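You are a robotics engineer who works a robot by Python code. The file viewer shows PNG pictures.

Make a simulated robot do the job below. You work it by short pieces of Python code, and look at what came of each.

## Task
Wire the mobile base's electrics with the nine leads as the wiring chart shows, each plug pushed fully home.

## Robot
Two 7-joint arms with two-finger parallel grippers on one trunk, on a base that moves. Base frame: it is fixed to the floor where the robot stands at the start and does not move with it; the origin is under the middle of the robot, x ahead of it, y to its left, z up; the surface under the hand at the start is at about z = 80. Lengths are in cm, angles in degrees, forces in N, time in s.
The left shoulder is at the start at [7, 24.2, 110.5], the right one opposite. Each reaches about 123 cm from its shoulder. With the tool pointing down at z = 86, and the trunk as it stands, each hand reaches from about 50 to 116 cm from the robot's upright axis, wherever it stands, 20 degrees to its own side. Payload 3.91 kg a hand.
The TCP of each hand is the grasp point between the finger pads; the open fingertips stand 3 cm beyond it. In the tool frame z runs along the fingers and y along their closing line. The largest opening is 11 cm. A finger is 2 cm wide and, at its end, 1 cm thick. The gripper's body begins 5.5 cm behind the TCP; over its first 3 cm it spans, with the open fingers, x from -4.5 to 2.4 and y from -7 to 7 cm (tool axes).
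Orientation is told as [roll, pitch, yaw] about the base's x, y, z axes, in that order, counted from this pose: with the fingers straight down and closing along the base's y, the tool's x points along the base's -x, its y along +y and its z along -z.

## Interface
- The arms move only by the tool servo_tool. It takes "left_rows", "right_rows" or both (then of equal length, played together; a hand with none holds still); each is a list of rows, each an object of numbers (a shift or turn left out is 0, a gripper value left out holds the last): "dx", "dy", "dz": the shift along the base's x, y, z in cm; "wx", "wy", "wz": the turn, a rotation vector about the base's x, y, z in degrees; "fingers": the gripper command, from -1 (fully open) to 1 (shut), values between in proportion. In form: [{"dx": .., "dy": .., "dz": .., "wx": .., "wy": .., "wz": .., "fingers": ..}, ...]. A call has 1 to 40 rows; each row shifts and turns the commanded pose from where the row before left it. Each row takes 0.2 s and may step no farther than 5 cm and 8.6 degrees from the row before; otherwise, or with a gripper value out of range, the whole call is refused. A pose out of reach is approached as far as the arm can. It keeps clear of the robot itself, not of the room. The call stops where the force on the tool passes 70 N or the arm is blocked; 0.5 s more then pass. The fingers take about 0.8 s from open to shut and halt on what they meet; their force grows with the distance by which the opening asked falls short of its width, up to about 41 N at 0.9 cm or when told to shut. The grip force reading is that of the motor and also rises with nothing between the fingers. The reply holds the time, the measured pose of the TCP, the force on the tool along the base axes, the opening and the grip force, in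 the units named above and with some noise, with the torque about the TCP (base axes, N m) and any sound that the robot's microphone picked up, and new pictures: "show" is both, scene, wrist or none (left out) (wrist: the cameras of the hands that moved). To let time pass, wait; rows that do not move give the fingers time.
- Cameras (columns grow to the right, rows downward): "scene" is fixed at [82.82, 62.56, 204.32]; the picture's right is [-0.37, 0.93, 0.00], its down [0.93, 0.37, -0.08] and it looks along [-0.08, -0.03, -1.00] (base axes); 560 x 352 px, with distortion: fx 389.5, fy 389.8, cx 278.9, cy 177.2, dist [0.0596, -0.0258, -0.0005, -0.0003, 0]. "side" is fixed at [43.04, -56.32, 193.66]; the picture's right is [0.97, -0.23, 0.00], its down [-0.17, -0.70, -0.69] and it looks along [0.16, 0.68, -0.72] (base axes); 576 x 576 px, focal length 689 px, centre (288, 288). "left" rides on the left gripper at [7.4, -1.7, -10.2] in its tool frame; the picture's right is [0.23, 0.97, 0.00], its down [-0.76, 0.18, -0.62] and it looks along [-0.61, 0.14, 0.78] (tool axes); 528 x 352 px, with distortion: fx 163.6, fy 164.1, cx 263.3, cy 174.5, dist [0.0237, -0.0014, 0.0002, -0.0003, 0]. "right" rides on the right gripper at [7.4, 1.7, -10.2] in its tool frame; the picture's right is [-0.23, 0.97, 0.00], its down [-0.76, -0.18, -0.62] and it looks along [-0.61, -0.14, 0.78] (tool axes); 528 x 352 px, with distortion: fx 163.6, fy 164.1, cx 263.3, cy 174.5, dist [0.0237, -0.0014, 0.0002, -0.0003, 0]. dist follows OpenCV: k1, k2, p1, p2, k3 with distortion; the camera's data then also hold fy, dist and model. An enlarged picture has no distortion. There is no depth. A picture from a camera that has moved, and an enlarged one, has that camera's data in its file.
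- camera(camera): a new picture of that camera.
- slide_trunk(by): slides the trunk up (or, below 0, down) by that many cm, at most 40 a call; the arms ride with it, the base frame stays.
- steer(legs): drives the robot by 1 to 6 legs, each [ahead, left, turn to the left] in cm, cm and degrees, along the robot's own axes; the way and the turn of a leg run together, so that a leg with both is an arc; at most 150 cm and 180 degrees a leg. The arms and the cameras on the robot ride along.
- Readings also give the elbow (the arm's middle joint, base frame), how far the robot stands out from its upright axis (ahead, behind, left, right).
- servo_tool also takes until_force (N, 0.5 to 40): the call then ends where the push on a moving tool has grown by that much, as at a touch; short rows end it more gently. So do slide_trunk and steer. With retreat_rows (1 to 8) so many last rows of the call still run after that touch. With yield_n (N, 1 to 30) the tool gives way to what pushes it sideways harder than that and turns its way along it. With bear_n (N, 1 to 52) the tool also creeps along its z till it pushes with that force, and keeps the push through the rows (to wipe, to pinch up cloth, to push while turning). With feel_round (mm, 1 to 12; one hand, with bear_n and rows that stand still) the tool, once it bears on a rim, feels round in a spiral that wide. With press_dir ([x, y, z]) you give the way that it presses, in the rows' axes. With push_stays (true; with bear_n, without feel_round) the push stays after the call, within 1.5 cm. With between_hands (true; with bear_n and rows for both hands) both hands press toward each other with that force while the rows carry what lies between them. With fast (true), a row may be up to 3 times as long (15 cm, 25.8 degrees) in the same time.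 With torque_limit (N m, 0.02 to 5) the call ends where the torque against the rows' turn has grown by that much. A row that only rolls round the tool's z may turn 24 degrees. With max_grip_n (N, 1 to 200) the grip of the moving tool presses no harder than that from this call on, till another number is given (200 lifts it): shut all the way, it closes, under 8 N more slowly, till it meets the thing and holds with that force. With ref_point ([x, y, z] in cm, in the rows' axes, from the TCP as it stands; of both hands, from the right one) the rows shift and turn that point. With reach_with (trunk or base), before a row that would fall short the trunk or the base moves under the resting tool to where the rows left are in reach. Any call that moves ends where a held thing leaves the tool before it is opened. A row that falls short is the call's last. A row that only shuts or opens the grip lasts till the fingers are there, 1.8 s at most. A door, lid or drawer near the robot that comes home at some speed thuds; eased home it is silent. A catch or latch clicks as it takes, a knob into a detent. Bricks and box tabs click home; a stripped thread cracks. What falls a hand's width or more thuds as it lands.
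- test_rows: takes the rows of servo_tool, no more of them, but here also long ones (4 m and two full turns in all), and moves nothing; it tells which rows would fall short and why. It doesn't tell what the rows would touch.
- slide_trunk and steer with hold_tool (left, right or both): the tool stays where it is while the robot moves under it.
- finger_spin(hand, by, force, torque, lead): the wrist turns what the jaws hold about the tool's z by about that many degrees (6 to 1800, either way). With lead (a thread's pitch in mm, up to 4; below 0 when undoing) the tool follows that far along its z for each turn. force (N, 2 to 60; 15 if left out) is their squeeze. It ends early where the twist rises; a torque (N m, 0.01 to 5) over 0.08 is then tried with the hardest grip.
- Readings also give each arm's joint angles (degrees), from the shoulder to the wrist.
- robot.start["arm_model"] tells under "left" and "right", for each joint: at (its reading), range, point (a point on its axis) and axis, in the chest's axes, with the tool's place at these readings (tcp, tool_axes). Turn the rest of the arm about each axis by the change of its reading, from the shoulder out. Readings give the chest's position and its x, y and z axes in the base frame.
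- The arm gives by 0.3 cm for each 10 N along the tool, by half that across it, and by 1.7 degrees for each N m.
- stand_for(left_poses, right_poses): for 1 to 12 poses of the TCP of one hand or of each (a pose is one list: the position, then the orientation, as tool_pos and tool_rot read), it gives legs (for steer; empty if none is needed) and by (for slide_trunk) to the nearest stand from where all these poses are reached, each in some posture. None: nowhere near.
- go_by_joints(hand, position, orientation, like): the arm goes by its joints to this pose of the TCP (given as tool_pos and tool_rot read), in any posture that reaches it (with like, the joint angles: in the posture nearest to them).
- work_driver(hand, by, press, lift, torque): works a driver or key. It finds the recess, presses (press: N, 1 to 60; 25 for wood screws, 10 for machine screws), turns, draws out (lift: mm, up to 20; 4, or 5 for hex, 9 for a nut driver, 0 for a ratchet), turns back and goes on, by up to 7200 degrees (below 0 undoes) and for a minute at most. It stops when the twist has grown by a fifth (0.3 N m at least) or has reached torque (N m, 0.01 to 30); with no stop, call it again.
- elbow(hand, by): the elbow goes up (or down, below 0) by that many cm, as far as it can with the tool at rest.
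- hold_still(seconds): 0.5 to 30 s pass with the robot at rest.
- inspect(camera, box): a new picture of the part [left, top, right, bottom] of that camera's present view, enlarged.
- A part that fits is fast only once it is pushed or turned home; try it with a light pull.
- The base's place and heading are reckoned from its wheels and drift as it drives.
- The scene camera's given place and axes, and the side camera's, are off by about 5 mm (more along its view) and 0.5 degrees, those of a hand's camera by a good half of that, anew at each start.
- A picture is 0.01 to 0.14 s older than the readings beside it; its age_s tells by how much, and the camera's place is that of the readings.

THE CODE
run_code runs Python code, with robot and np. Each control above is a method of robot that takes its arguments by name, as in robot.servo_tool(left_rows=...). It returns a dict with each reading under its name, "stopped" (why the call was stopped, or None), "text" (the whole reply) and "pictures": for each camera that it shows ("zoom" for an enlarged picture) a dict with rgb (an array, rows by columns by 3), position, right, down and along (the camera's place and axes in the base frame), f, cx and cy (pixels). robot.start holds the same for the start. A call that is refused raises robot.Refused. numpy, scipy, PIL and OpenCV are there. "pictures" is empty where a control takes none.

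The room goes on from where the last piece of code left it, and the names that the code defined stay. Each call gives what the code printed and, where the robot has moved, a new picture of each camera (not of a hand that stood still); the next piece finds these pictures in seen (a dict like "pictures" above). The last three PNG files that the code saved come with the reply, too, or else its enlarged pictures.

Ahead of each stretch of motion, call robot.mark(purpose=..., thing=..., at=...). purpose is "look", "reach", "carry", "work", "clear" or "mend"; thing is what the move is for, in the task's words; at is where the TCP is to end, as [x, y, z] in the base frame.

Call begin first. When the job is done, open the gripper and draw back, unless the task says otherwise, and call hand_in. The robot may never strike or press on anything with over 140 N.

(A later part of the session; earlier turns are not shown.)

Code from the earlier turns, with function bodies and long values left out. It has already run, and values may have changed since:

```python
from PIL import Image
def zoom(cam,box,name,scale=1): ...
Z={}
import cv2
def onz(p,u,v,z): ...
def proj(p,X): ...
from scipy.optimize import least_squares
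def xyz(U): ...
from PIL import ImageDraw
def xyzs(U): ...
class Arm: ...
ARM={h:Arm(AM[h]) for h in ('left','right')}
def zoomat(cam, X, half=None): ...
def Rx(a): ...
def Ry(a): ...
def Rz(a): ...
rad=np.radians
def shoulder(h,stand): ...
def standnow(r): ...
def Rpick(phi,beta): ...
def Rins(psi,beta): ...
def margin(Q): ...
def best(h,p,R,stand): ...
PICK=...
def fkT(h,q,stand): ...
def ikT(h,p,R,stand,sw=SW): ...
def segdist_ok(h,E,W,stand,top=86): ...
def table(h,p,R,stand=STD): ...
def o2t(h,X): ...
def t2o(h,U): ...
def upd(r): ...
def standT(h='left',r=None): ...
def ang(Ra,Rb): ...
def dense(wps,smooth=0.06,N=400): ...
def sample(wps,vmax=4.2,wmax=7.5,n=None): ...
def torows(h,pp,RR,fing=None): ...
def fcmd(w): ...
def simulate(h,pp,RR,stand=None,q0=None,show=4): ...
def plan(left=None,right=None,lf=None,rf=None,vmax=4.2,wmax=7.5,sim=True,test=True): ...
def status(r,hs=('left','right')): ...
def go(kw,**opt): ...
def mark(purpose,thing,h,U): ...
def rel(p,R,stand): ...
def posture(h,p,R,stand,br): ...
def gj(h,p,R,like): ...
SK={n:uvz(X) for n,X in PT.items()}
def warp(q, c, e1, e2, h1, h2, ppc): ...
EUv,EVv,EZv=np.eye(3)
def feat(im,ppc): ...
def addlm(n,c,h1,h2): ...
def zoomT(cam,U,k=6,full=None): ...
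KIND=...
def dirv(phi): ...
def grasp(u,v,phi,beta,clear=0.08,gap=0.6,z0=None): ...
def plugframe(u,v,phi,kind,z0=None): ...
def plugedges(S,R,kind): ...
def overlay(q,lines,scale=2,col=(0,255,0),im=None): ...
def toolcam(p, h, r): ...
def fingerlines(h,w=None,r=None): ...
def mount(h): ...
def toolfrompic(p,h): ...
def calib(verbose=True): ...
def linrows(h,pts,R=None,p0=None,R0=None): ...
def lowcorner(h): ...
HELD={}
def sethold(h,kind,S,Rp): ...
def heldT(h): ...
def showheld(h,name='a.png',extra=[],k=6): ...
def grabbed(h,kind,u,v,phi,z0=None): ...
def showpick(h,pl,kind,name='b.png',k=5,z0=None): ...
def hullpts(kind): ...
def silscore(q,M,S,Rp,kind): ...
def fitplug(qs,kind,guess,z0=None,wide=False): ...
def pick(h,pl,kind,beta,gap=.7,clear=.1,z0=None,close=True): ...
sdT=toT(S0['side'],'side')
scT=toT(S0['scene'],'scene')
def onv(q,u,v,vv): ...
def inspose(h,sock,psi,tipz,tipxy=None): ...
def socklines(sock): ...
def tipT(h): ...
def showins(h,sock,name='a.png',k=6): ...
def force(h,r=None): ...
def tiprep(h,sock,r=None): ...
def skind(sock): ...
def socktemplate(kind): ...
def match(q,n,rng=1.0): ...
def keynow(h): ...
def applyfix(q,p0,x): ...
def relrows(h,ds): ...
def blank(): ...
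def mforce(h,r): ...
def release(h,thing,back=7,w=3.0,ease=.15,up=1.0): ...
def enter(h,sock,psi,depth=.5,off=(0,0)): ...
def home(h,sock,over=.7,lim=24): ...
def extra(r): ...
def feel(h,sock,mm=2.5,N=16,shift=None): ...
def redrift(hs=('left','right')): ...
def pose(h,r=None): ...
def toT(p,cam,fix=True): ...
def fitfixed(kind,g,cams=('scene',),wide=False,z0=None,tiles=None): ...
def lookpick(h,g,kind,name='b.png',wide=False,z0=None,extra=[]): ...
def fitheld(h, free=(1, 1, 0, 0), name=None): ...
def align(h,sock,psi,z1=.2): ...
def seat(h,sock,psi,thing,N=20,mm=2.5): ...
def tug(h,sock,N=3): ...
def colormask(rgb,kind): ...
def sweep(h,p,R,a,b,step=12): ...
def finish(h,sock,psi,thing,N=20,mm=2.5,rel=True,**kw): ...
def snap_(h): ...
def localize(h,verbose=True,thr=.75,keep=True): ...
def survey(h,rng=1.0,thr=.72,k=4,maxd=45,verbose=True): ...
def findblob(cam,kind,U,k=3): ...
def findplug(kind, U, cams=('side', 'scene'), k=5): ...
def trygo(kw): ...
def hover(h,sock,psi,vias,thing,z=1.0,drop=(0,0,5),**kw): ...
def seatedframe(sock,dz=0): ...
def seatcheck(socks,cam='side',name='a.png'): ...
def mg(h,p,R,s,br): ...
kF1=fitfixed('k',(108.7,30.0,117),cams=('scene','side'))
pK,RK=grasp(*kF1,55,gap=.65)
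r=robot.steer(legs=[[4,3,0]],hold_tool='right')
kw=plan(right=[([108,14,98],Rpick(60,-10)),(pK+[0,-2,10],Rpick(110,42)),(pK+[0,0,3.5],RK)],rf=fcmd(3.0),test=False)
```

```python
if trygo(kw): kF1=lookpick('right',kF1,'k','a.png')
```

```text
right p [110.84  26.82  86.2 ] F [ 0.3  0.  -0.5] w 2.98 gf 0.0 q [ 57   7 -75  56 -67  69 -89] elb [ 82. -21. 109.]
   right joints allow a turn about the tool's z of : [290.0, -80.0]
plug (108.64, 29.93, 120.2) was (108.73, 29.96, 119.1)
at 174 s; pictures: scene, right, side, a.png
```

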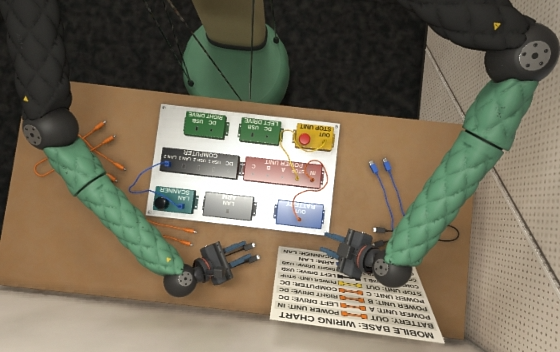

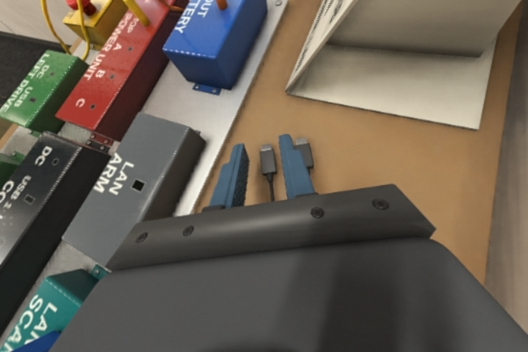

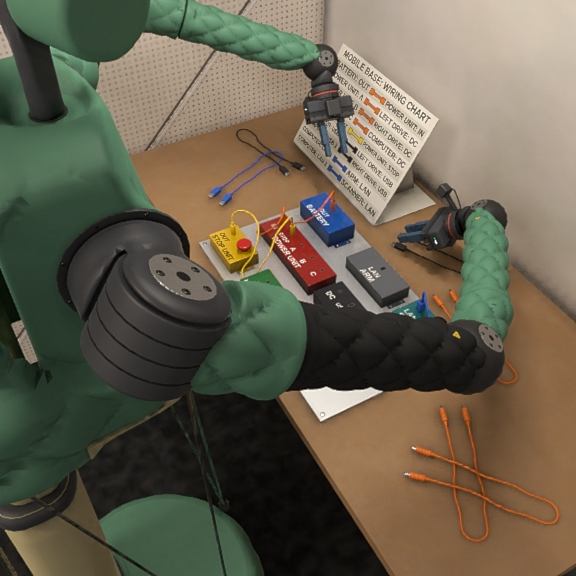

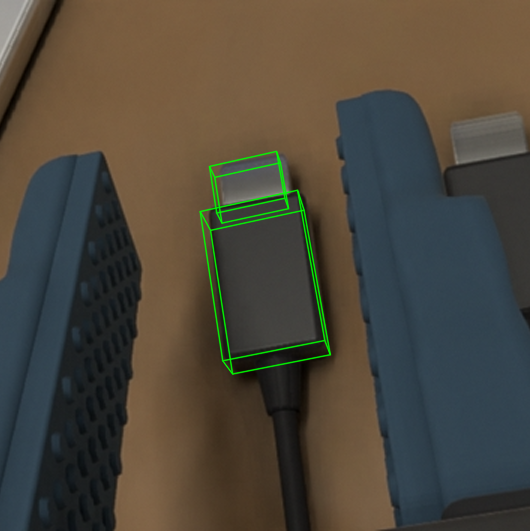

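```python
kF1=(kF1[0]+.03,kF1[1],118.8)
if pick('right',kF1,'k',55,gap=.65):
    showheld('right','a.png'); p0,R0=pose('right')
    hover('right','C_USB2',90,[(p0+[-.5,-1,7],Rpick(116,46)),([98,19,99],Rpick(100,5))],'black lead to COMPUTER: USB 2',drop=(1,1,5),sim=False)
```

```text
pre [0.27 0.4  0.41] [-0.2  0.1 -0.5]
right p [110.37  26.5   82.77] F [-0.2  0.4  1.4] w 1.6 gf 40.4 q [ 55   7 -75  54 -67  68 -91] elb [ 81. -20. 108.]
   right joints allow a turn about the tool's z of : [280.0, -80.0]
err [-0.08 -0.2   0.13] corner [109.47  28.16  80.23]
rows 17
right p [86.64 13.38 90.04] F [ 0.3  0.4 -0.3] w 1.6 gf 40.8 q [  83    6 -119  102  -98   97    9] elb [ 90. -20. 130.]
   right joints allow a turn about the tool's z of : [170.0, -180.0]
loc right [-0.16 -0.27 -0.1  -0.11  0.08  0.2 ] C_USB1.t:0.1 C_USB2.t:0.2 RD_DC.t:0.7 RD_USB.t:0.5 SC_LAN.t:1.3 C_USB1:0.6 C_USB2:1.3 RD_DC:0.5 RD_USB:0.6
tip-sock [-0.14 -0.15  0.95] seat gap 1.85 F [ 0.3  0.4 -0.3] w 1.6
at 181 s; pictures: scene, right, side, a.png, c.png
```

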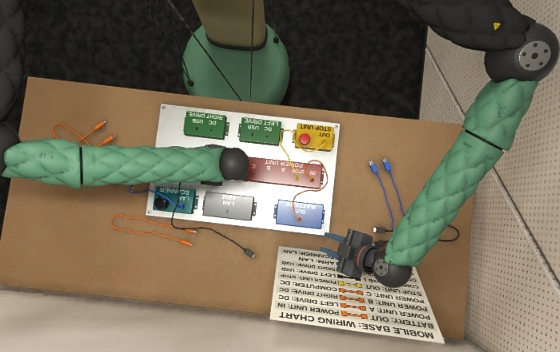

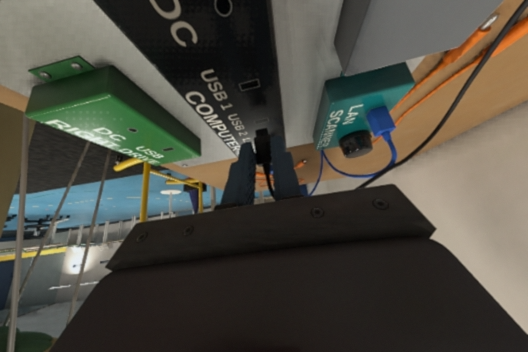

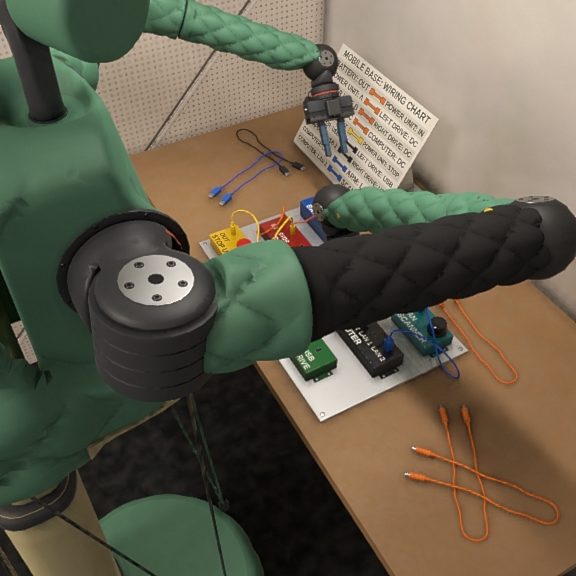

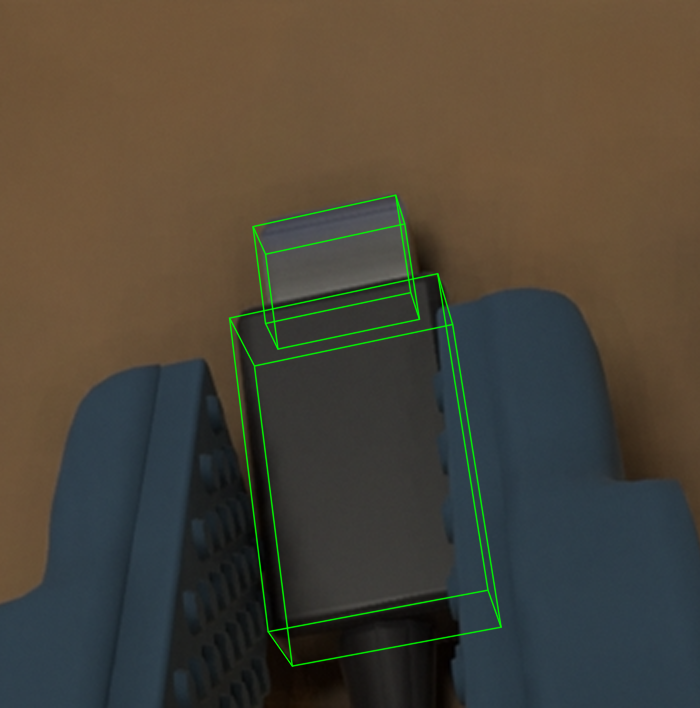

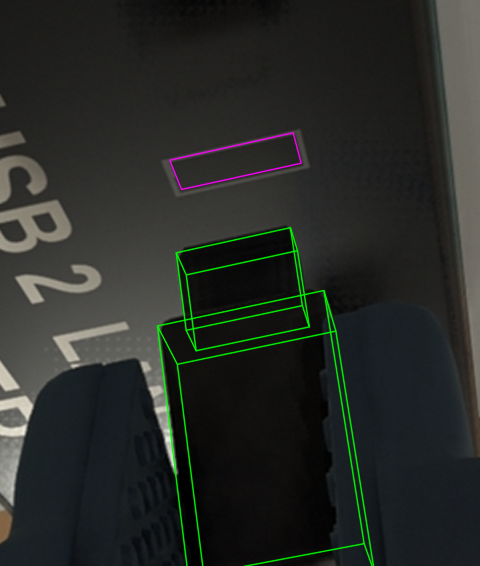

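```python
ok=finish('right','C_USB2',90,'black plug into COMPUTER: USB 2',mm=3,back=6,up=3); print(ok)
if ok: k2=findplug('k',onz(scT,251,252,80.5),cams=('scene',))
```

```text
tip-sock [-0.05  0.01  0.22] seat gap 1.12 F [ 0.9  0.8 -1.1] w 1.6
tip-sock [-0.02 -0.11 -0.88] seat gap 0.02 F [-1.   1.   1.8] w 1.6
   the right tool went since the first touch : [-0.05, 0.19, -0.75]
   heard : snap
  STOP: stopped in row 3 (right hand): it sank and bears again, or is held from two sides; the commanded pose is now t
tug: stopped in row 4 (right hand): t F0 [-1.   1.   1.8] F [ 1.4 -1.4 -1.4] rose 0.00 None
tip-sock [-0.02 -0.11 -0.88] seat gap 0.02 F [ 1.4 -1.4 -1.4] w 1.6
right p [86.89 17.3  95.74] F [-0.2 -0.7  0.4] w 2.97 gf 0.1 q [  89    2 -118  100  -90   99   10] elb [ 90. -16. 135.]
   right joints allow a turn about the tool's z of : [160.0, -180.0]
True
found (111.75, 30.52, 60.8)
at 189 s; pictures: scene, right, side, a.png, b.png
```

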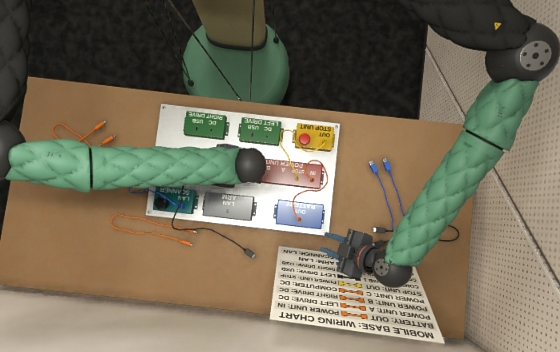

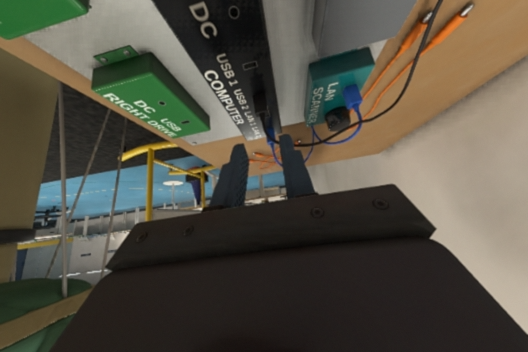

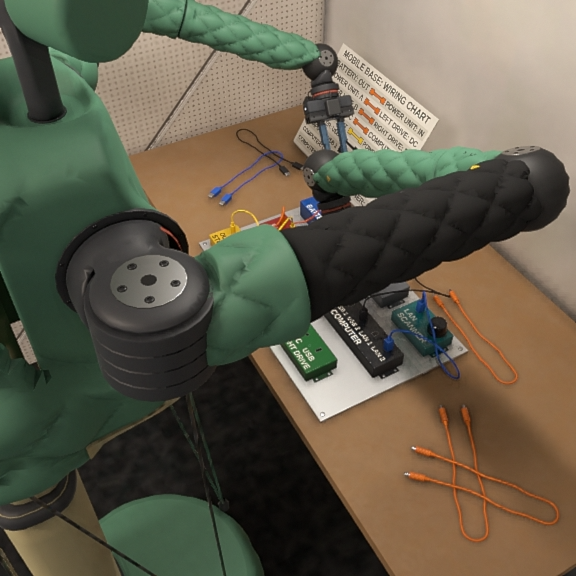

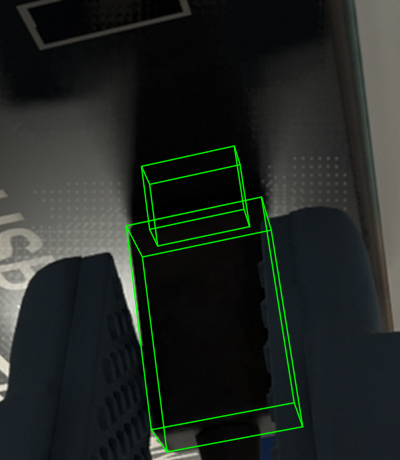

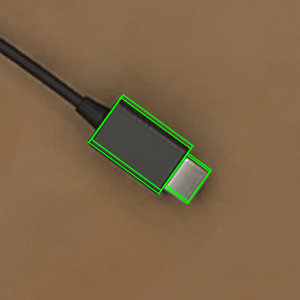

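```python
DONE=['P_STOP','SU_OUT','C_LAN2','SC_LAN','P_IN','B_OUT','C_USB2']
def obstacles():
    B={'table':(63.5,129,-47.5,96.5,80),'plate':(67.2,103.1,-4.5,53.4,80.6)}
    for n,s,a,b in [('SU','SU_OUT',39.9,51.5),('LD','LD_DC',21.9,34.9),('RD','RD_DC',4.4,17.4),('P','P_A',24.7,49.2),('C','C_DC',-1.3,23.2),('B','B_OUT',36.2,50.7),('ARM','ARM_LAN',13.7,29.2),('SC','SC_LAN',-1.8,10.6)]:
        B[n]=(SK[s][0]-5,SK[s][0]+2.4,a,b,SK[s][2])
    B['dome']=(96.7,100.7,-.8,3.2,86.4); B['button']=(72.5,76.3,40.6,44.4,86.3)
    for s in DONE: U=SK[s]; B[s]=(U[0]-.8,U[0]+.8,U[1]-.6,U[1]+.6,U[2]+3.6)
    return B
def gripperpts(h,w=3.):
    g=lambda xs,ys,zs:np.array(np.meshgrid(xs,ys,zs)).reshape(3,-1).T
    s=-1 if h=='left' else 1
    parts=[('body',g([-2.4,0,2.4],np.linspace(-6.3,6.3,9),np.linspace(-11,-5.5,5)),0),('lump',g([-4.5],[-1.9,0,1.9],[-11.5,-9,-7]),0),
           ('ring',g([0],[0],[-12,-14]),3.9),('ball',g([0],[0],[-19]),5),('cam',np.array([[8.3,1.9*s,-11.3]]),2.2),('stalk',np.array([[5.5,1.2*s,-12]]),.8),
           ('finger',g([-1,1],[-w/2-1.5,-w/2,w/2,w/2+1.5],np.linspace(-5,0,5)),0)]
    return parts
def clearance(h,p,R,E=None,w=3.):
    parts=[(n,p+P@R.T,r) for n,P,r in gripperpts(h,w)]
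    if E is not None:
        W=p-19*R[:,2]; t=np.linspace(.08,1,12)[:,None]; parts.append(('forearm',W*(1-t)+E*t,6.2))
    out=[]
    for n,P,r in parts:
        for m,(a,b,c,d,z) in obstacles().items():
            q=np.stack([np.maximum(a-P[:,0],P[:,0]-b),np.maximum(c-P[:,1],P[:,1]-d),P[:,2]-z],1)
            out.append(((np.linalg.norm(np.maximum(q,0),axis=1)+np.minimum(q.max(1),0)).min()-r,n,m))
        out.append(((130-P[:,0]).min()-r,n,'backwall')); out.append(((99-P[:,1]).min()-r,n,'leftwall'))
        e=np.array([15.7,0,25.7])/30.1; Q=P-[108.3,0,80]; s_=np.clip(Q@e,0,30.1); C=np.array([108.3,0,80])+s_[:,None]*e; C[:,1]=np.clip(P[:,1],38.5,80.8)
        out.append((np.linalg.norm(P-C,axis=1).min()-r,n,'chart'))
    out=[o for o in out if not(o[1]=='finger' and o[2] in('table',))]
    return sorted(out)
def pathclear(h,wps):
    pp,RR=sample([pose(h)]+[(np.array(a,float),b) for a,b in wps]); res=[(clearance(h,p,R)[0],i) for i,(p,R) in enumerate(zip(pp,RR)) if i>0]
    (c,n,m),i=min(res); print('path clearance %.1f %s-%s at row %d/%d'%(c,n,m,i,len(pp)-1)); return c
def fmt(c): return ', '.join('%s-%s %.1f'%(n,m,d) for d,n,m in c[:4])
for be in (55,52,48):
    p,R=grasp(*k2,be,gap=.65); q,E,m=posture('right',p,R,standT(),1); print(be,q.round(),E.round(),m.round(),fmt(clearance('right',p,R,E)))
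pK,RK=grasp(*k2,50,gap=.65); W=[([97,21,101],Rpick(78,5)),(pK+[-1,-1,10],Rpick(64,44)),(pK+[0,0,3.5],RK)]
mark('reach','black lead at the back, second plug','right',pK)
if pathclear('right',W)>2 and trygo(plan(right=W,test=False)): k2=lookpick('right',k2,'k','a.png')
else: blank()
```

```text
55 [  46.   14.  -74.   78. -130.   28.   -2.] [ 75. -28. 102.] 34.0 body-ARM 0.2, forearm-SC_LAN 1.0, lump-ARM 1.6, ring-ARM 2.5
52 [  50.   15.  -80.   78. -130.   29.    3.] [ 77. -28. 105.] 34.0 body-ARM 0.4, forearm-SC_LAN 2.2, lump-ARM 2.2, lump-plate 3.1
48 [  59.   15.  -91.   78. -128.   28.   13.] [ 81. -28. 110.] 36.0 body-ARM 0.6, lump-ARM 2.6, lump-plate 3.8, ring-ARM 3.9
path clearance 3.6 body-ARM at row 16/16
  right 0 [  91   -1 -122   98  -87   96    8] elb [ 90 -13 137] m19 
  right 4 [  92    8 -114  100  -90   82    8] elb [ 90 -22 138] m31 
  right 8 [  87   16 -107   98  -97   62    8] elb [ 89 -29 134] m38 
  right 12 [  76   18 -101   90 -112   38   12] elb [ 87 -31 124] m41 
  right 16 [  64   16  -96   81 -131   25   21] elb [ 83 -29 114] m33 
rows 16
right p [109.96  27.33  86.35] F [-0.4  0.2  0.4] w 2.97 gf 0.1 q [  61   17  -92   84 -134   28   21] elb [ 83. -30. 112.]
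   right joints allow a turn about the tool's z of : [200.0, -250.0]
plug (111.76, 30.59, 63.2) was (111.75, 30.52, 60.8)
at 193 s; pictures: scene, right, side, a.png
```

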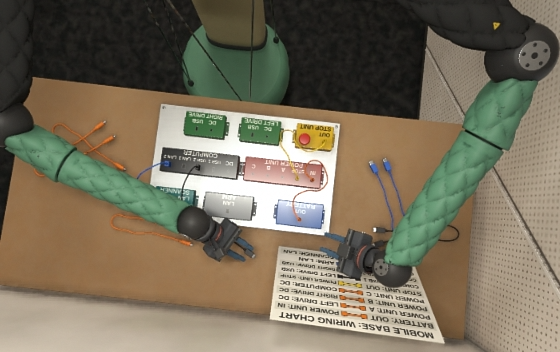

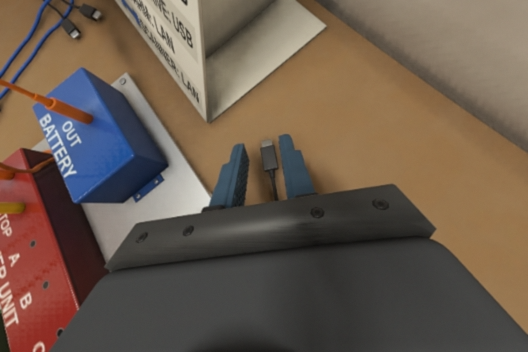

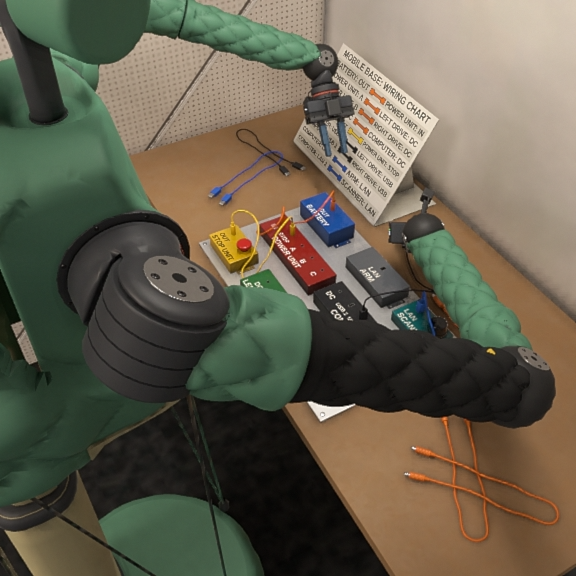

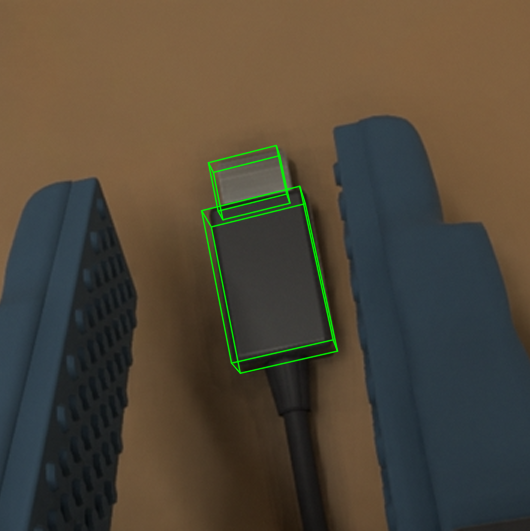

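```python
def turned(pl,dphi,c=1.7):
    s=np.array([pl[0],pl[1],0])-c*dirv(pl[2])+c*dirv(pl[2]+dphi); return (s[0],s[1],pl[2]+dphi)
k2=(111.8,30.55,61.8); kk=turned(k2,9); print(fmt(clearance('right',*grasp(*kk,50,gap=.65))))
if pick('right',kk,'k',50,gap=.65,clear=.15):
    fitheld('right',free=(1,0,0,0),name='a.png'); p0,R0=pose('right'); p,R=inspose('right','RD_USB',90,1.)
    V=[(p0+[0,0,8],Rpick(71,42)),([96,14,106],Rpick(78,10)),([76,-3,104],Rpick(88,-22)),([72,1,96],R)]
    print(pathclear('right',V+[(p,R)]),fmt(clearance('right',p-[0,0,1.9],R)))
    kw=plan(right=V+[(p+[0,-1,3],R),(p,R)],test=False)
```

```text
body-ARM 1.2, lump-table 3.8, body-plate 3.9, lump-ARM 4.1
pre [-0.02  0.16  0.42] [ 0.3 -0.1 -0.5]
right p [110.44  27.27  82.91] F [0.4 0.2 0.7] w 1.57 gf 40.8 q [  68   15 -106   77 -103   16   -6] elb [ 85. -28. 117.]
   right joints allow a turn about the tool's z of : [220.0, -240.0]
err [ 0.07 -0.    0.07] corner [110.97  28.83  80.22]
held fit [0.601 0.    0.    0.   ]
path clearance 2.4 body-ARM at row 1/23
2.437504605905783 finger-RD 3.5, finger-C 5.2, cam-LD 5.3, body-C 6.5
  right 0 [  67   14 -104   74  -97   17  -13] elb [ 85 -27 116] m36 
  right 4 [  80   15 -106   85  -99   36    1] elb [ 88 -28 128] m38 
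  right 8 [  94   21 -111  104  -92   54    6] elb [ 88 -34 141] m35 
  right 12 [ 103   26 -121  120  -92   65   10] elb [ 85 -38 148] m23 
  right 16 [ 104   23 -128  133  -94   81   18] elb [ 86 -36 148] m11 
  right 20 [  91    5 -127  118  -91   94   24] elb [ 90 -19 137] m19 
  right 23 [  87    1 -127  111  -92   94   22] elb [ 90 -15 133] m19 
rows 23
at 196 s; pictures: scene, right, side, a.png
```

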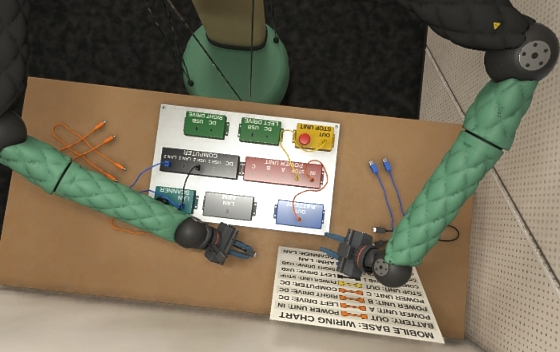

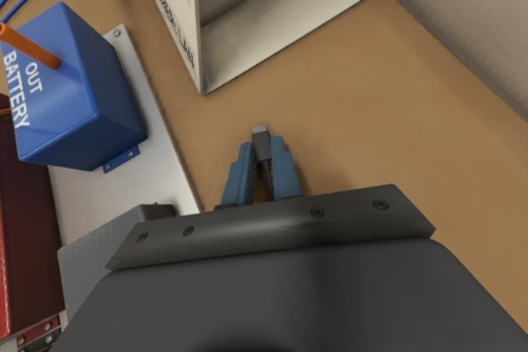

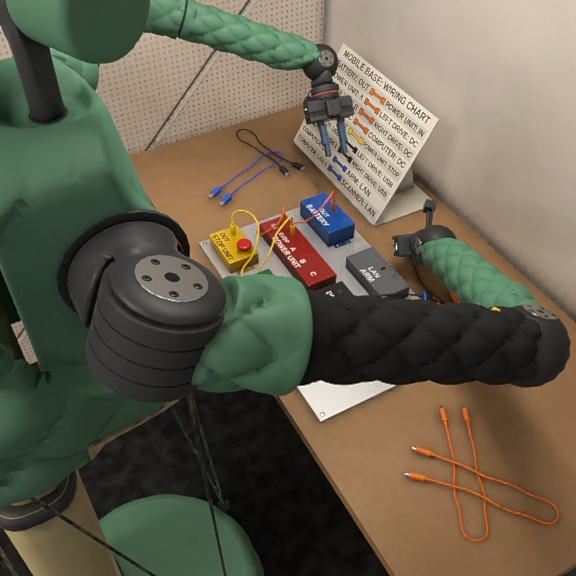

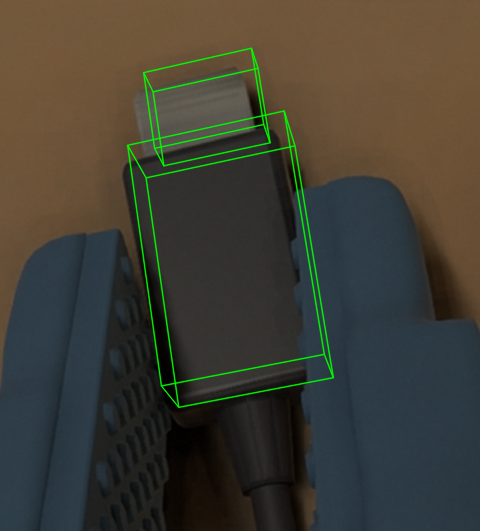

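```python
S,Rp=heldT('right'); qh=toT(zoomT('right',S-1.2*Rp[:,2],6),'right')
g=np.clip((qh['rgb']/255.)**.7*300,0,255).astype(np.uint8)
Image.fromarray(cv2.resize(g,None,fx=3,fy=3,interpolation=cv2.INTER_CUBIC)[:,400:1200]).save('a.png')
```

```text
at 196 s; pictures: a.png
```

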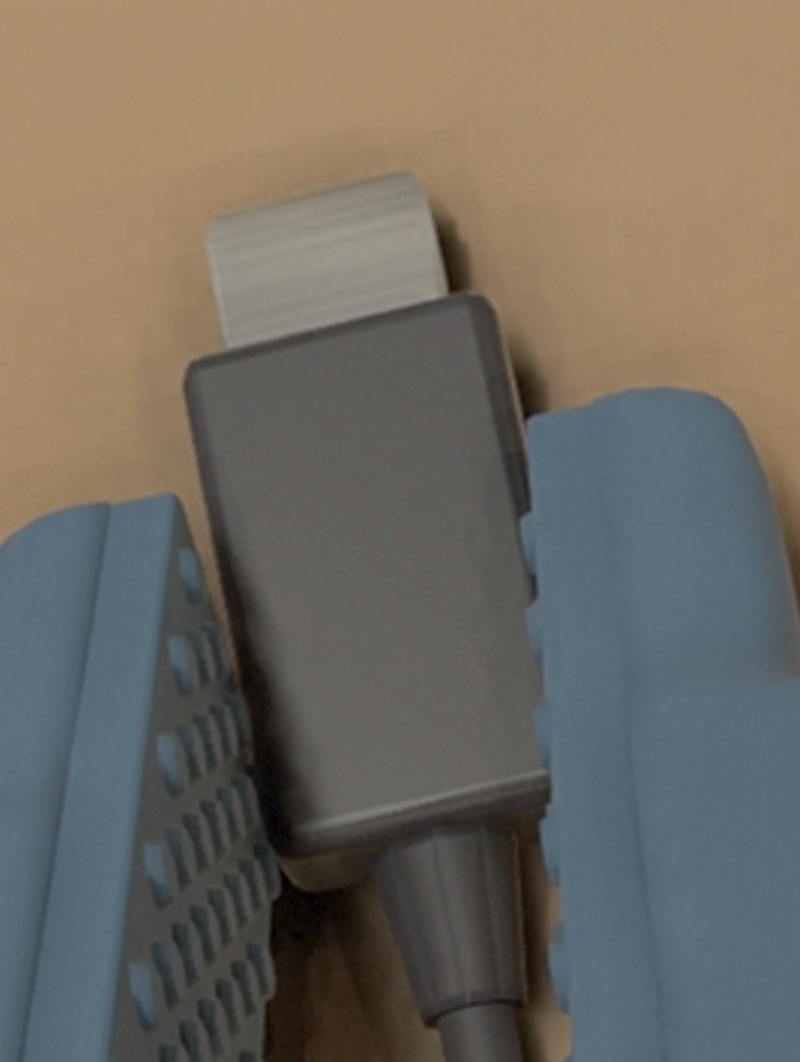

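```python
def fitcorners(h,q,pts,free=(1,1,0,0,1)):
    # pts: (point in the plug's frame, pixel); free: along, sideways, height, pitch, yaw
    S,Rp=heldT(h); fr=np.array(free,bool)
    def mk(x):
        y=np.zeros(5); y[fr]=x; R2=Rp@Ry(rad(y[3]))@Rx(rad(y[4])); c=S-2.2*Rp[:,2]+Rp@[y[2],y[1],y[0]]; return c+2.2*R2[:,2],R2,y
    def f(x):
        S2,R2,y=mk(x); return np.r_[(proj(q,[S2+R2@np.array(a) for a,b in pts])-np.array([b for a,b in pts])).ravel()/1.5,y[1]/.05,y[2]/.1,y[3]/3]
    s=least_squares(f,np.zeros(fr.sum())); S2,R2,y=mk(s.x); print('corner fit',y.round(2),s.fun.round(1)); sethold(h,HELD[h]['kind'],S2,R2)
px=lambda u,v:((u+400)/3,v/3)
fitcorners('right',qh,[((.425,-.85,0),px(181,364)),((.425,.85,0),px(490,287)),((.425,-.85,-2.7),px(264,848)),((.225,-.6,.9),px(204,218)),((.225,.6,.9),px(419,167))])
Image.fromarray(overlay(qh,plugedges(*heldT('right'),'k'),scale=1.5)[:,160:640]).save('a.png')
p,R=inspose('right','RD_USB',90,1.)
V=[(p0+[0,0,8],Rpick(71,42)),([96,14,106],Rpick(78,10)),([77,-3,103],Rpick(88,-22)),([73,2,96],R)]
hover('right','RD_USB',90,V,'black lead to RIGHT DRIVE: USB',drop=(0,-1,3),sim=False)
```

```text
corner fit [-0.18 -0.03  0.    0.    2.07] [-0.4  0.5  0.1  0.1  0.1 -0.3  0.3  0.4  0.2 -0.7 -0.5  0.   0. ]
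rows 23
right p [74.44 11.25 89.72] F [-1.  1.  0.] w 1.56 gf 40.8 q [  89   -2 -130  113  -92   91   26] elb [ 90. -13. 135.]
   right joints allow a turn about the tool's z of : [150.0, -190.0]
loc right [-0.18 -0.22 -0.14 -0.15  0.18  0.12] C_LAN1.t:0.2 C_LAN2.t:0.5 C_USB2.t:0.2 RD_DC.t:0.2 RD_USB.t:0.4 C_LAN1:0.7
tip-sock [-0.2  -0.12  0.9 ] seat gap 1.80 F [-1.  1.  0.] w 1.56
at 201 s; pictures: scene, right, side, a.png, c.png
```

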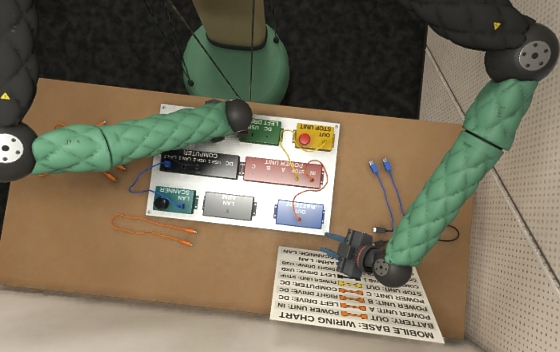

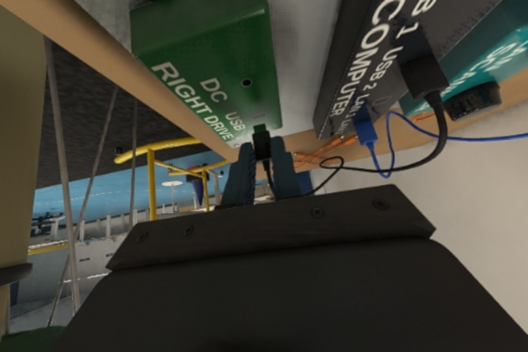

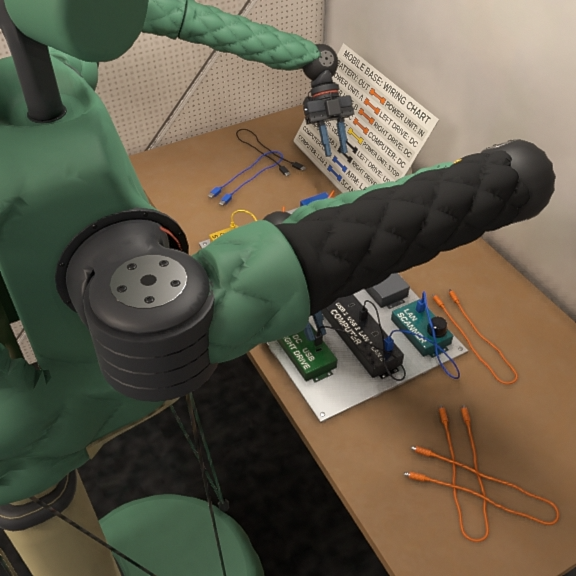

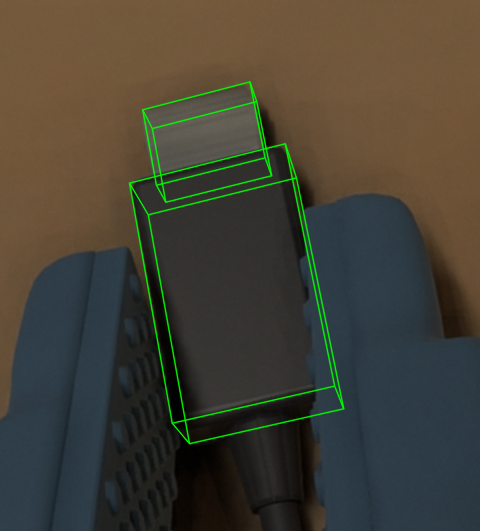

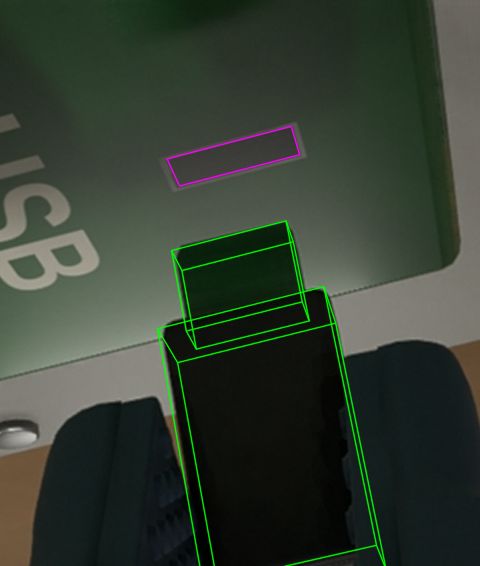

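```python
HELD['right']['S']=HELD['right']['S']+[0,.03,0]
ok=finish('right','RD_USB',90,'black plug into RIGHT DRIVE: USB',mm=3,back=6,up=4); print(ok)
if ok: DONE.append('RD_USB')
Z['t']=zoom('side',[290,265,470,445],'b.png',1.4)
```

```text
tip-sock [ 0.06 -0.11  0.19] seat gap 1.09 F [-0.6  0.4 -0.2] w 1.56
tip-sock [-0.07 -0.16 -0.94] seat gap -0.04 F [-0.6  1.4  2.6] w 1.56
   the right tool went since the first touch : [-0.1, 0.15, -1.05]
   heard : snap
  STOP: stopped in row 3 (right hand): it sank and bears again, or is held from two sides; the commanded pose is now t
tug: stopped in row 3 (right hand): t F0 [-0.6  1.4  2.6] F [-0.2  0.1  0.7] rose 0.01 None
tip-sock [-0.07 -0.15 -0.92] seat gap -0.02 F [-0.2  0.1  0.7] w 1.56
right p [74.33 15.75 95.93] F [ 0.5  0.4 -0.4] w 2.98 gf 0.0 q [  92   -5 -125  111  -84   98   26] elb [ 90.  -9. 138.]
   right joints allow a turn about the tool's z of : [150.0, -190.0]
True
at 211 s; pictures: scene, right, side, a.png, b.png
```

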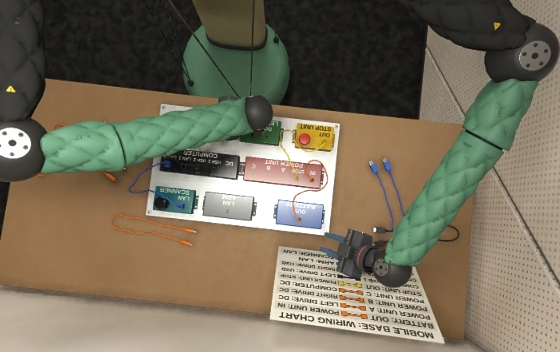

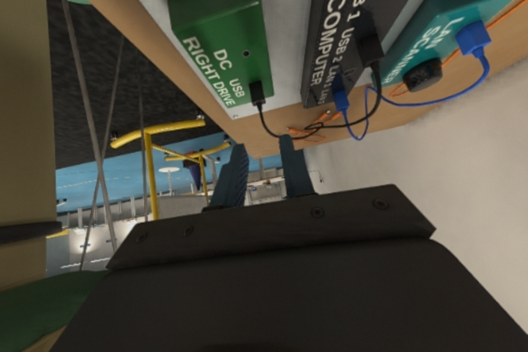

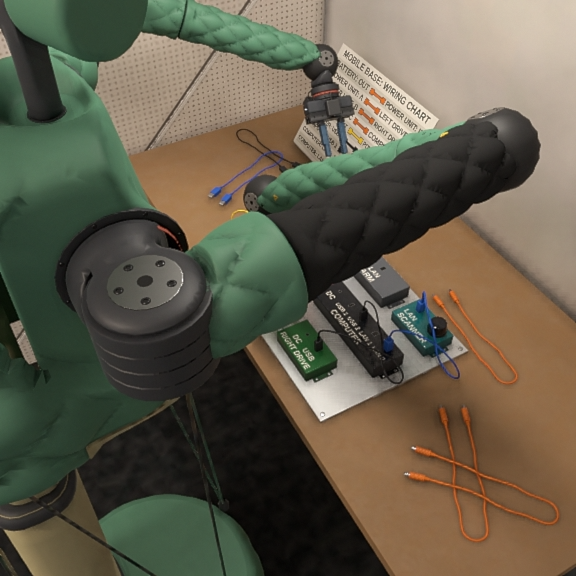

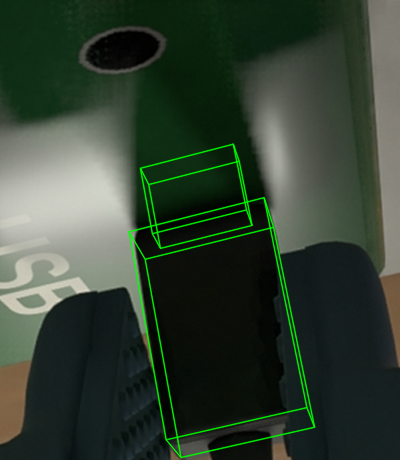

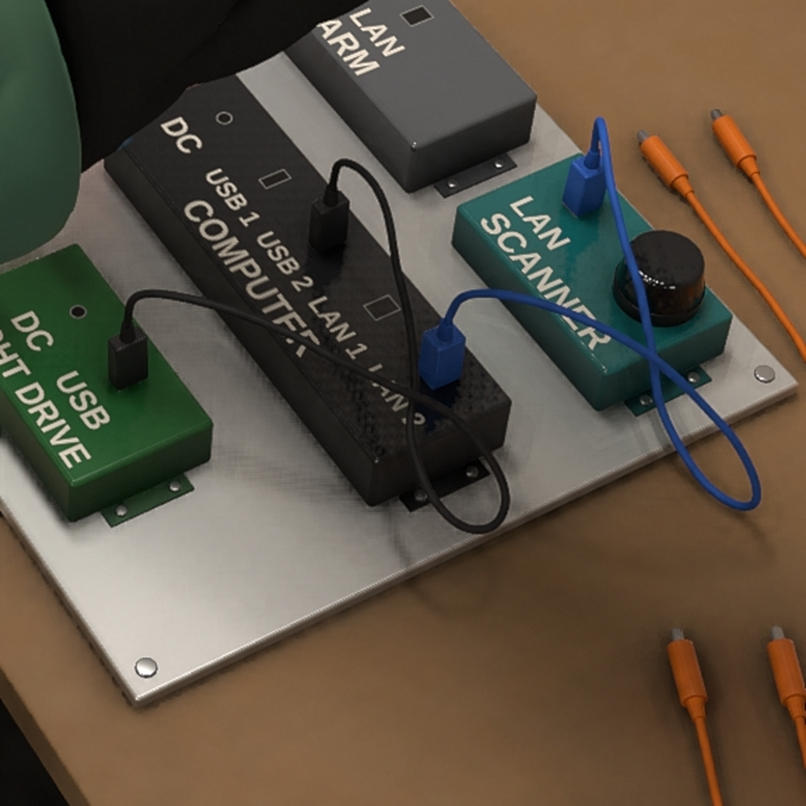

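```python
def tug(h,sock,N=2.8):
    z0=tipT(h)[2]; F0=force(h)
    r=upd(robot.servo_tool(**{h+'_rows':relrows(h,[(0,0,.04)]*12)},until_force=float(N+np.clip(F0[2],0,4)))); localize(h,False); dz=tipT(h)[2]-z0
    print('tug:',(r['stopped'] or 'NOT HELD')[:32],'F0',F0.round(1),'F',force(h).round(1),'rose %.2f'%dz,r.get('heard')); return bool(r['stopped']),dz
c=onz(sdT,283.5,170.5,80.5); print(c); kL1=fitfixed('k',(c[0],c[1]-1.4,-90),cams=('side',),wide=True); print(kL1)
oA1=(79.8,-18.2,128.)
pK,RK=grasp(*kL1,55,gap=.65); pA,RA=grasp(*oA1,55)
def roll(R,a): return R@Rz(rad(a))
p0,R0=pose('left')
WL=[([98,60,101],Rpick(170,-5)),(pK+[0,0,11],Rpick(kL1[2]-25,42)),(pK+[0,0,3.5],RK)]
WR=[([75,6,104],Rpick(95,-20)),([80,-14,101],Rpick(115,25)),(pA+[0,0,8],RA),(pA+[0,0,3.5],RA)]
print(pathclear('left',WL),pathclear('right',WR),fmt(clearance('left',pK,RK)))
mark('reach','black lead on the left, first plug','left',pK)
kw=plan(left=WL,right=WR,test=False); blank()
```

```text
[99.23432562 69.18623012 80.5       ]
(99.11, 68.89, -110.6)
path clearance 3.7 body-chart at row 29/29
path clearance 6.4 lump-table at row 18/18
3.748798460506748 6.448732208498981 body-chart 1.9, lump-table 2.9, body-table 3.8, lump-chart 4.3
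  left 0 [ 75  64 -97  84 129 -68 -97] elb [ 62  78 131] m34 
  left 4 [ 78  71 -99  95 116 -54 -68] elb [ 57  81 133] m47 
  left 8 [  83   75 -103  105   92  -50  -25] elb [ 53  82 135] m38 
  left 12 [  86   75 -106  107   80  -61   10] elb [ 53  82 136] m36 
  left 16 [  85   73 -104   99   88  -73   28] elb [ 55  82 136] m41 
  left 20 [ 77  67 -97  80 104 -89  32] elb [ 60  79 132] m26 
  left 24 [ 73  61 -99  59 123 -97  39] elb [ 64  76 129] m17 
  left 28 [ 65  57 -99  48 144 -94  45] elb [ 65  75 124] m20 
  left 29 [ 64  57 -98  47 145 -94  46] elb [ 65  74 123] m19 
  right 0 [  93   -6 -126  109  -83   97   23] elb [ 90  -9 138] m16 
  right 4 [  99    5 -122  122  -88   88   21] elb [ 90 -19 145] m22 
  right 8 [ 103   20 -124  132  -97   74   13] elb [ 87 -33 148] m11 
  right 12 [ 102   40 -126  136 -103   62   -7] elb [ 79 -50 145] m8 
  right 16 [  98   56 -124  133  -94   53  -40] elb [ 69 -61 141] m11 
  right 20 [  93   63 -123  124  -70   50  -75] elb [ 63 -64 138] m19 
  right 24 [  80   64 -115  113  -50   59 -103] elb [ 62 -65 132] m31 
  right 28 [  73   60 -115  103  -44   60 -115] elb [ 64 -63 128] m31 
  right 29 [  72   60 -115  103  -45   60 -115] elb [ 64 -62 128] m32 
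rows 29
at 211 s; pictures: z.png
```

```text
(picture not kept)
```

```python
kL2=fitfixed('k',(104.2,68.1,-63),cams=('side',)); print(kL2)
pK,RK=grasp(*kL2,55,gap=.65); print(fmt(clearance('left',pK,RK)))
WL=[([98,60,101],Rpick(175,-5)),(pK+[-2,0,11],Rpick(kL2[2]-25,42)),(pK+[0,0,3.5],RK)]
WR=[([78,5,103],Rpick(97,-15)),([82,-14,99],Rpick(117,32)),(pA+[0,0,8],RA),(pA+[0,0,3.5],RA)]
mark('reach','black lead on the left, first plug','left',pK)
if min(pathclear('left',WL),pathclear('right',WR))>2.5 and trygo(plan(left=WL,right=WR,test=False,sim=False)):
    kL2=lookpick('left',kL2,'k','a.png'); oA1=lookpick('right',oA1,'o','b.png')
else: blank()
```

```text
(102.87, 68.93, -119.0)
body-chart 0.1, ring-chart 0.1, lump-chart 0.2, ball-chart 1.2
path clearance 0.0 body-chart at row 27/28
path clearance 6.4 lump-table at row 18/18
at 211 s; pictures: z.png
```

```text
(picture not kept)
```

```python
def topview(cam,u,v,half,z=80.5,ppc=40,k=5):
    q=toT(zoomT(cam,np.array([u,v,z]),k),cam); im,ok=warp(q,[u,v,z],EUv,EVv,half,half,ppc); im=Image.fromarray(im); dr=ImageDraw.Draw(im,'RGBA'); W=im.width
    for a in range(int(np.ceil(u-half)),int(u+half)+1):
        if a%2==0: y=(u+half-a)*ppc; dr.line([(0,y),(W,y)],fill=(255,255,255,60)); dr.text((2,y-11),str(a),fill=(0,255,255,255))
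    for b in range(int(np.ceil(v-half)),int(v+half)+1):
        if b%2==0: x=(v+half-b)*ppc; dr.line([(x,0),(x,W)],fill=(255,255,255,60)); dr.text((x+2,2),str(b),fill=(0,255,255,255))
    return np.array(im)
Image.fromarray(np.hstack([topview('side',102,71,7),topview('scene',102,71,7)])).save('a.png')
```

```text
at 211 s; pictures: a.png
```

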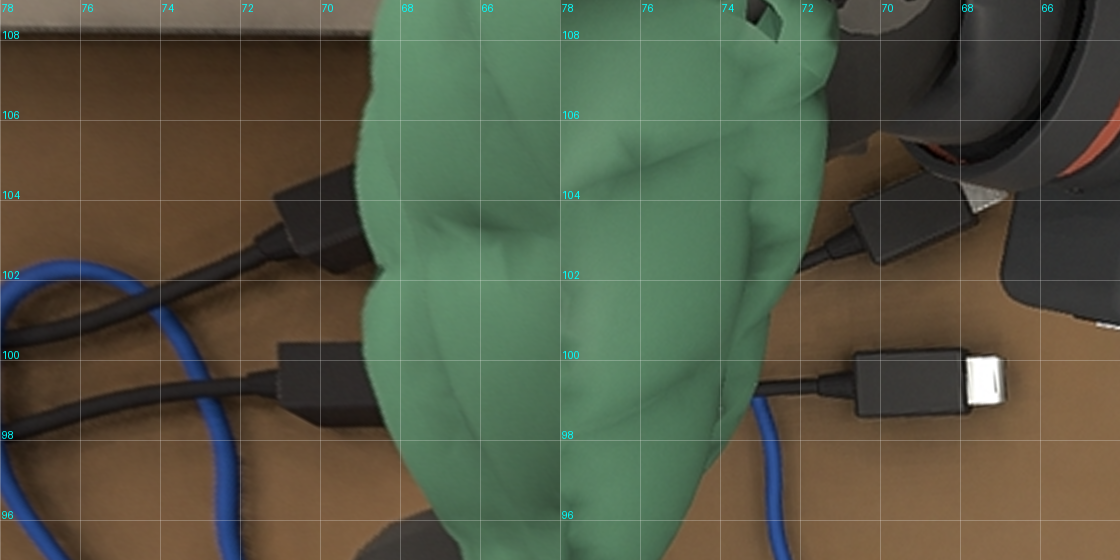

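```python
kL1=(99.5,67.85,-88.); pK,RK=grasp(*kL1,55,gap=.65); print(fmt(clearance('left',pK,RK)))
WL=[([98,60,101],Rpick(170,-5)),(pK+[-1,0,11],Rpick(kL1[2]-25,42)),(pK+[0,0,3.5],RK)]
mark('reach','black lead on the left, first plug','left',pK)
if min(pathclear('left',WL),pathclear('right',WR))>2.5 and trygo(plan(left=WL,right=WR,test=False,sim=False)):
    kL1=lookpick('left',kL1,'k','a.png'); oA1=lookpick('right',oA1,'o','b.png')
else: blank()
```

```text
lump-table 2.9, body-table 3.8, body-chart 4.4, ring-table 5.6
path clearance 6.2 body-chart at row 31/31
path clearance 6.4 lump-table at row 18/18
rows 31
left p [99.37 71.44 86.04] F [-0.1  0.4  0.2] w 3.03 gf 0.0 q [ 60  68 -95  63 153 -73  59] elb [ 57.  79. 125.]
right p [ 82.1  -20.94  86.03] F [-0.4  0.2 -0.1] w 2.98 gf 0.0 q [  72   61 -114  104  -46   60 -114] elb [ 64. -63. 128.]
   left joints allow a turn about the tool's z of : [240.0, -110.0]
   right joints allow a turn about the tool's z of : [300.0, -60.0]
plug (99.23, 67.91, -91.1) was (99.5, 67.85, -88.0)
plug (80.01, -18.0, 129.3) was (79.8, -18.2, 128.0)
at 218 s; pictures: scene, right, left, side, a.png, b.png
```

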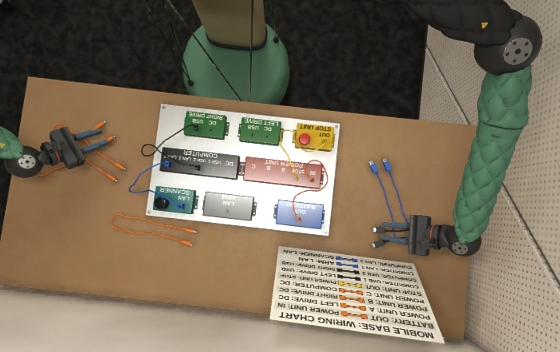

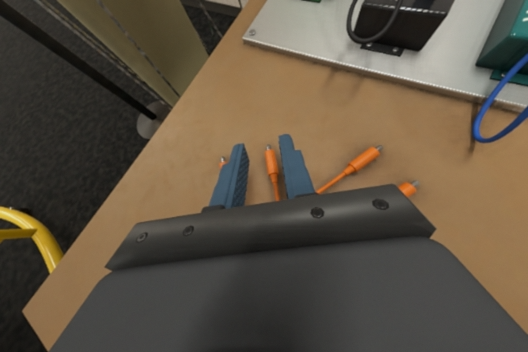

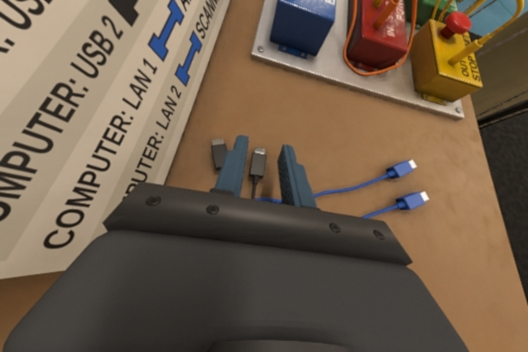

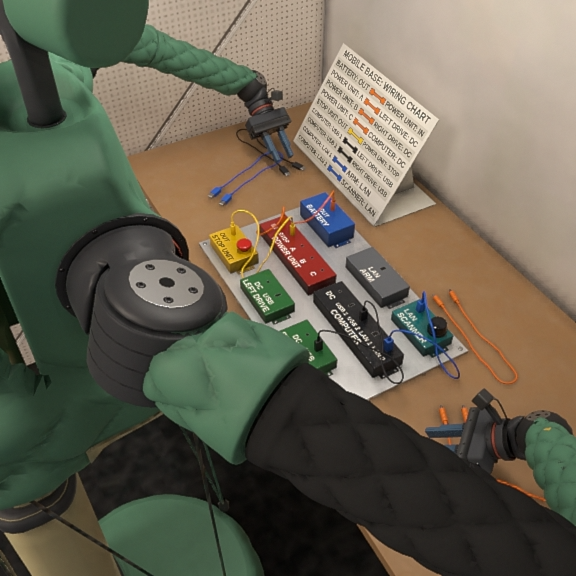

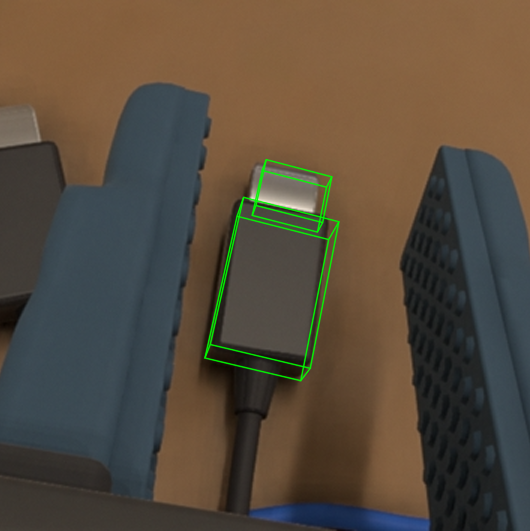

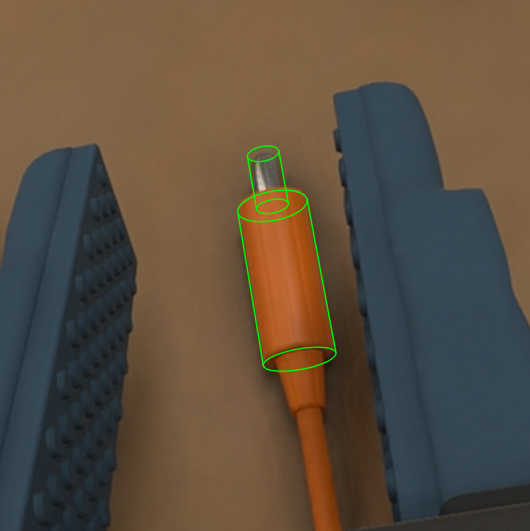

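```python
kL1=(99.38,67.95,-88.)
if pick('left',kL1,'k',55,gap=.65):
    S,Rp=heldT('left'); qh=toT(zoomT('left',S-1.2*Rp[:,2],6),'left'); Image.fromarray(overlay(qh,plugedges(S,Rp,'k'),scale=2)[:,250:800]).save('a.png')
    p0,R0=pose('left'); mark('carry','black lead, drawn out of the blue lead','left',[98,52,138])
    W=[(p0+[-.5,-2,6],Rpick(-92,50)),([97,58,101],Rpick(-130,22)),([97,51,116],Rpick(-180,-10))]
    if pathclear('left',W)>2.5: trygo(plan(left=W,test=False,sim=False,vmax=3))
    Z['t']=zoom('side',[190,40,380,230],'b.png',1.3)
```

```text
pre [-0.07  0.06  0.28] [-0.1  1.1  0.9]
left p [99.2  71.66 82.75] F [ 0.1  0.1 -0.1] w 1.54 gf 40.8 q [ 49  65 -80  60 147 -75  60] elb [ 57.  79. 121.]
   left joints allow a turn about the tool's z of : [240.0, -120.0]
err [-0.06  0.03  0.11] corner [99.27 69.77 80.21]
path clearance 4.8 lump-table at row 1/18
rows 19
left p [ 97.12  50.84 115.97] F [0.1 0.2 0.1] w 1.59 gf 41.1 q [ 77  75 -78 118  79 -83  44] elb [ 54.  82. 135.]
   left joints allow a turn about the tool's z of : [210.0, -130.0]
at 225 s; pictures: scene, left, side, a.png, b.png
```

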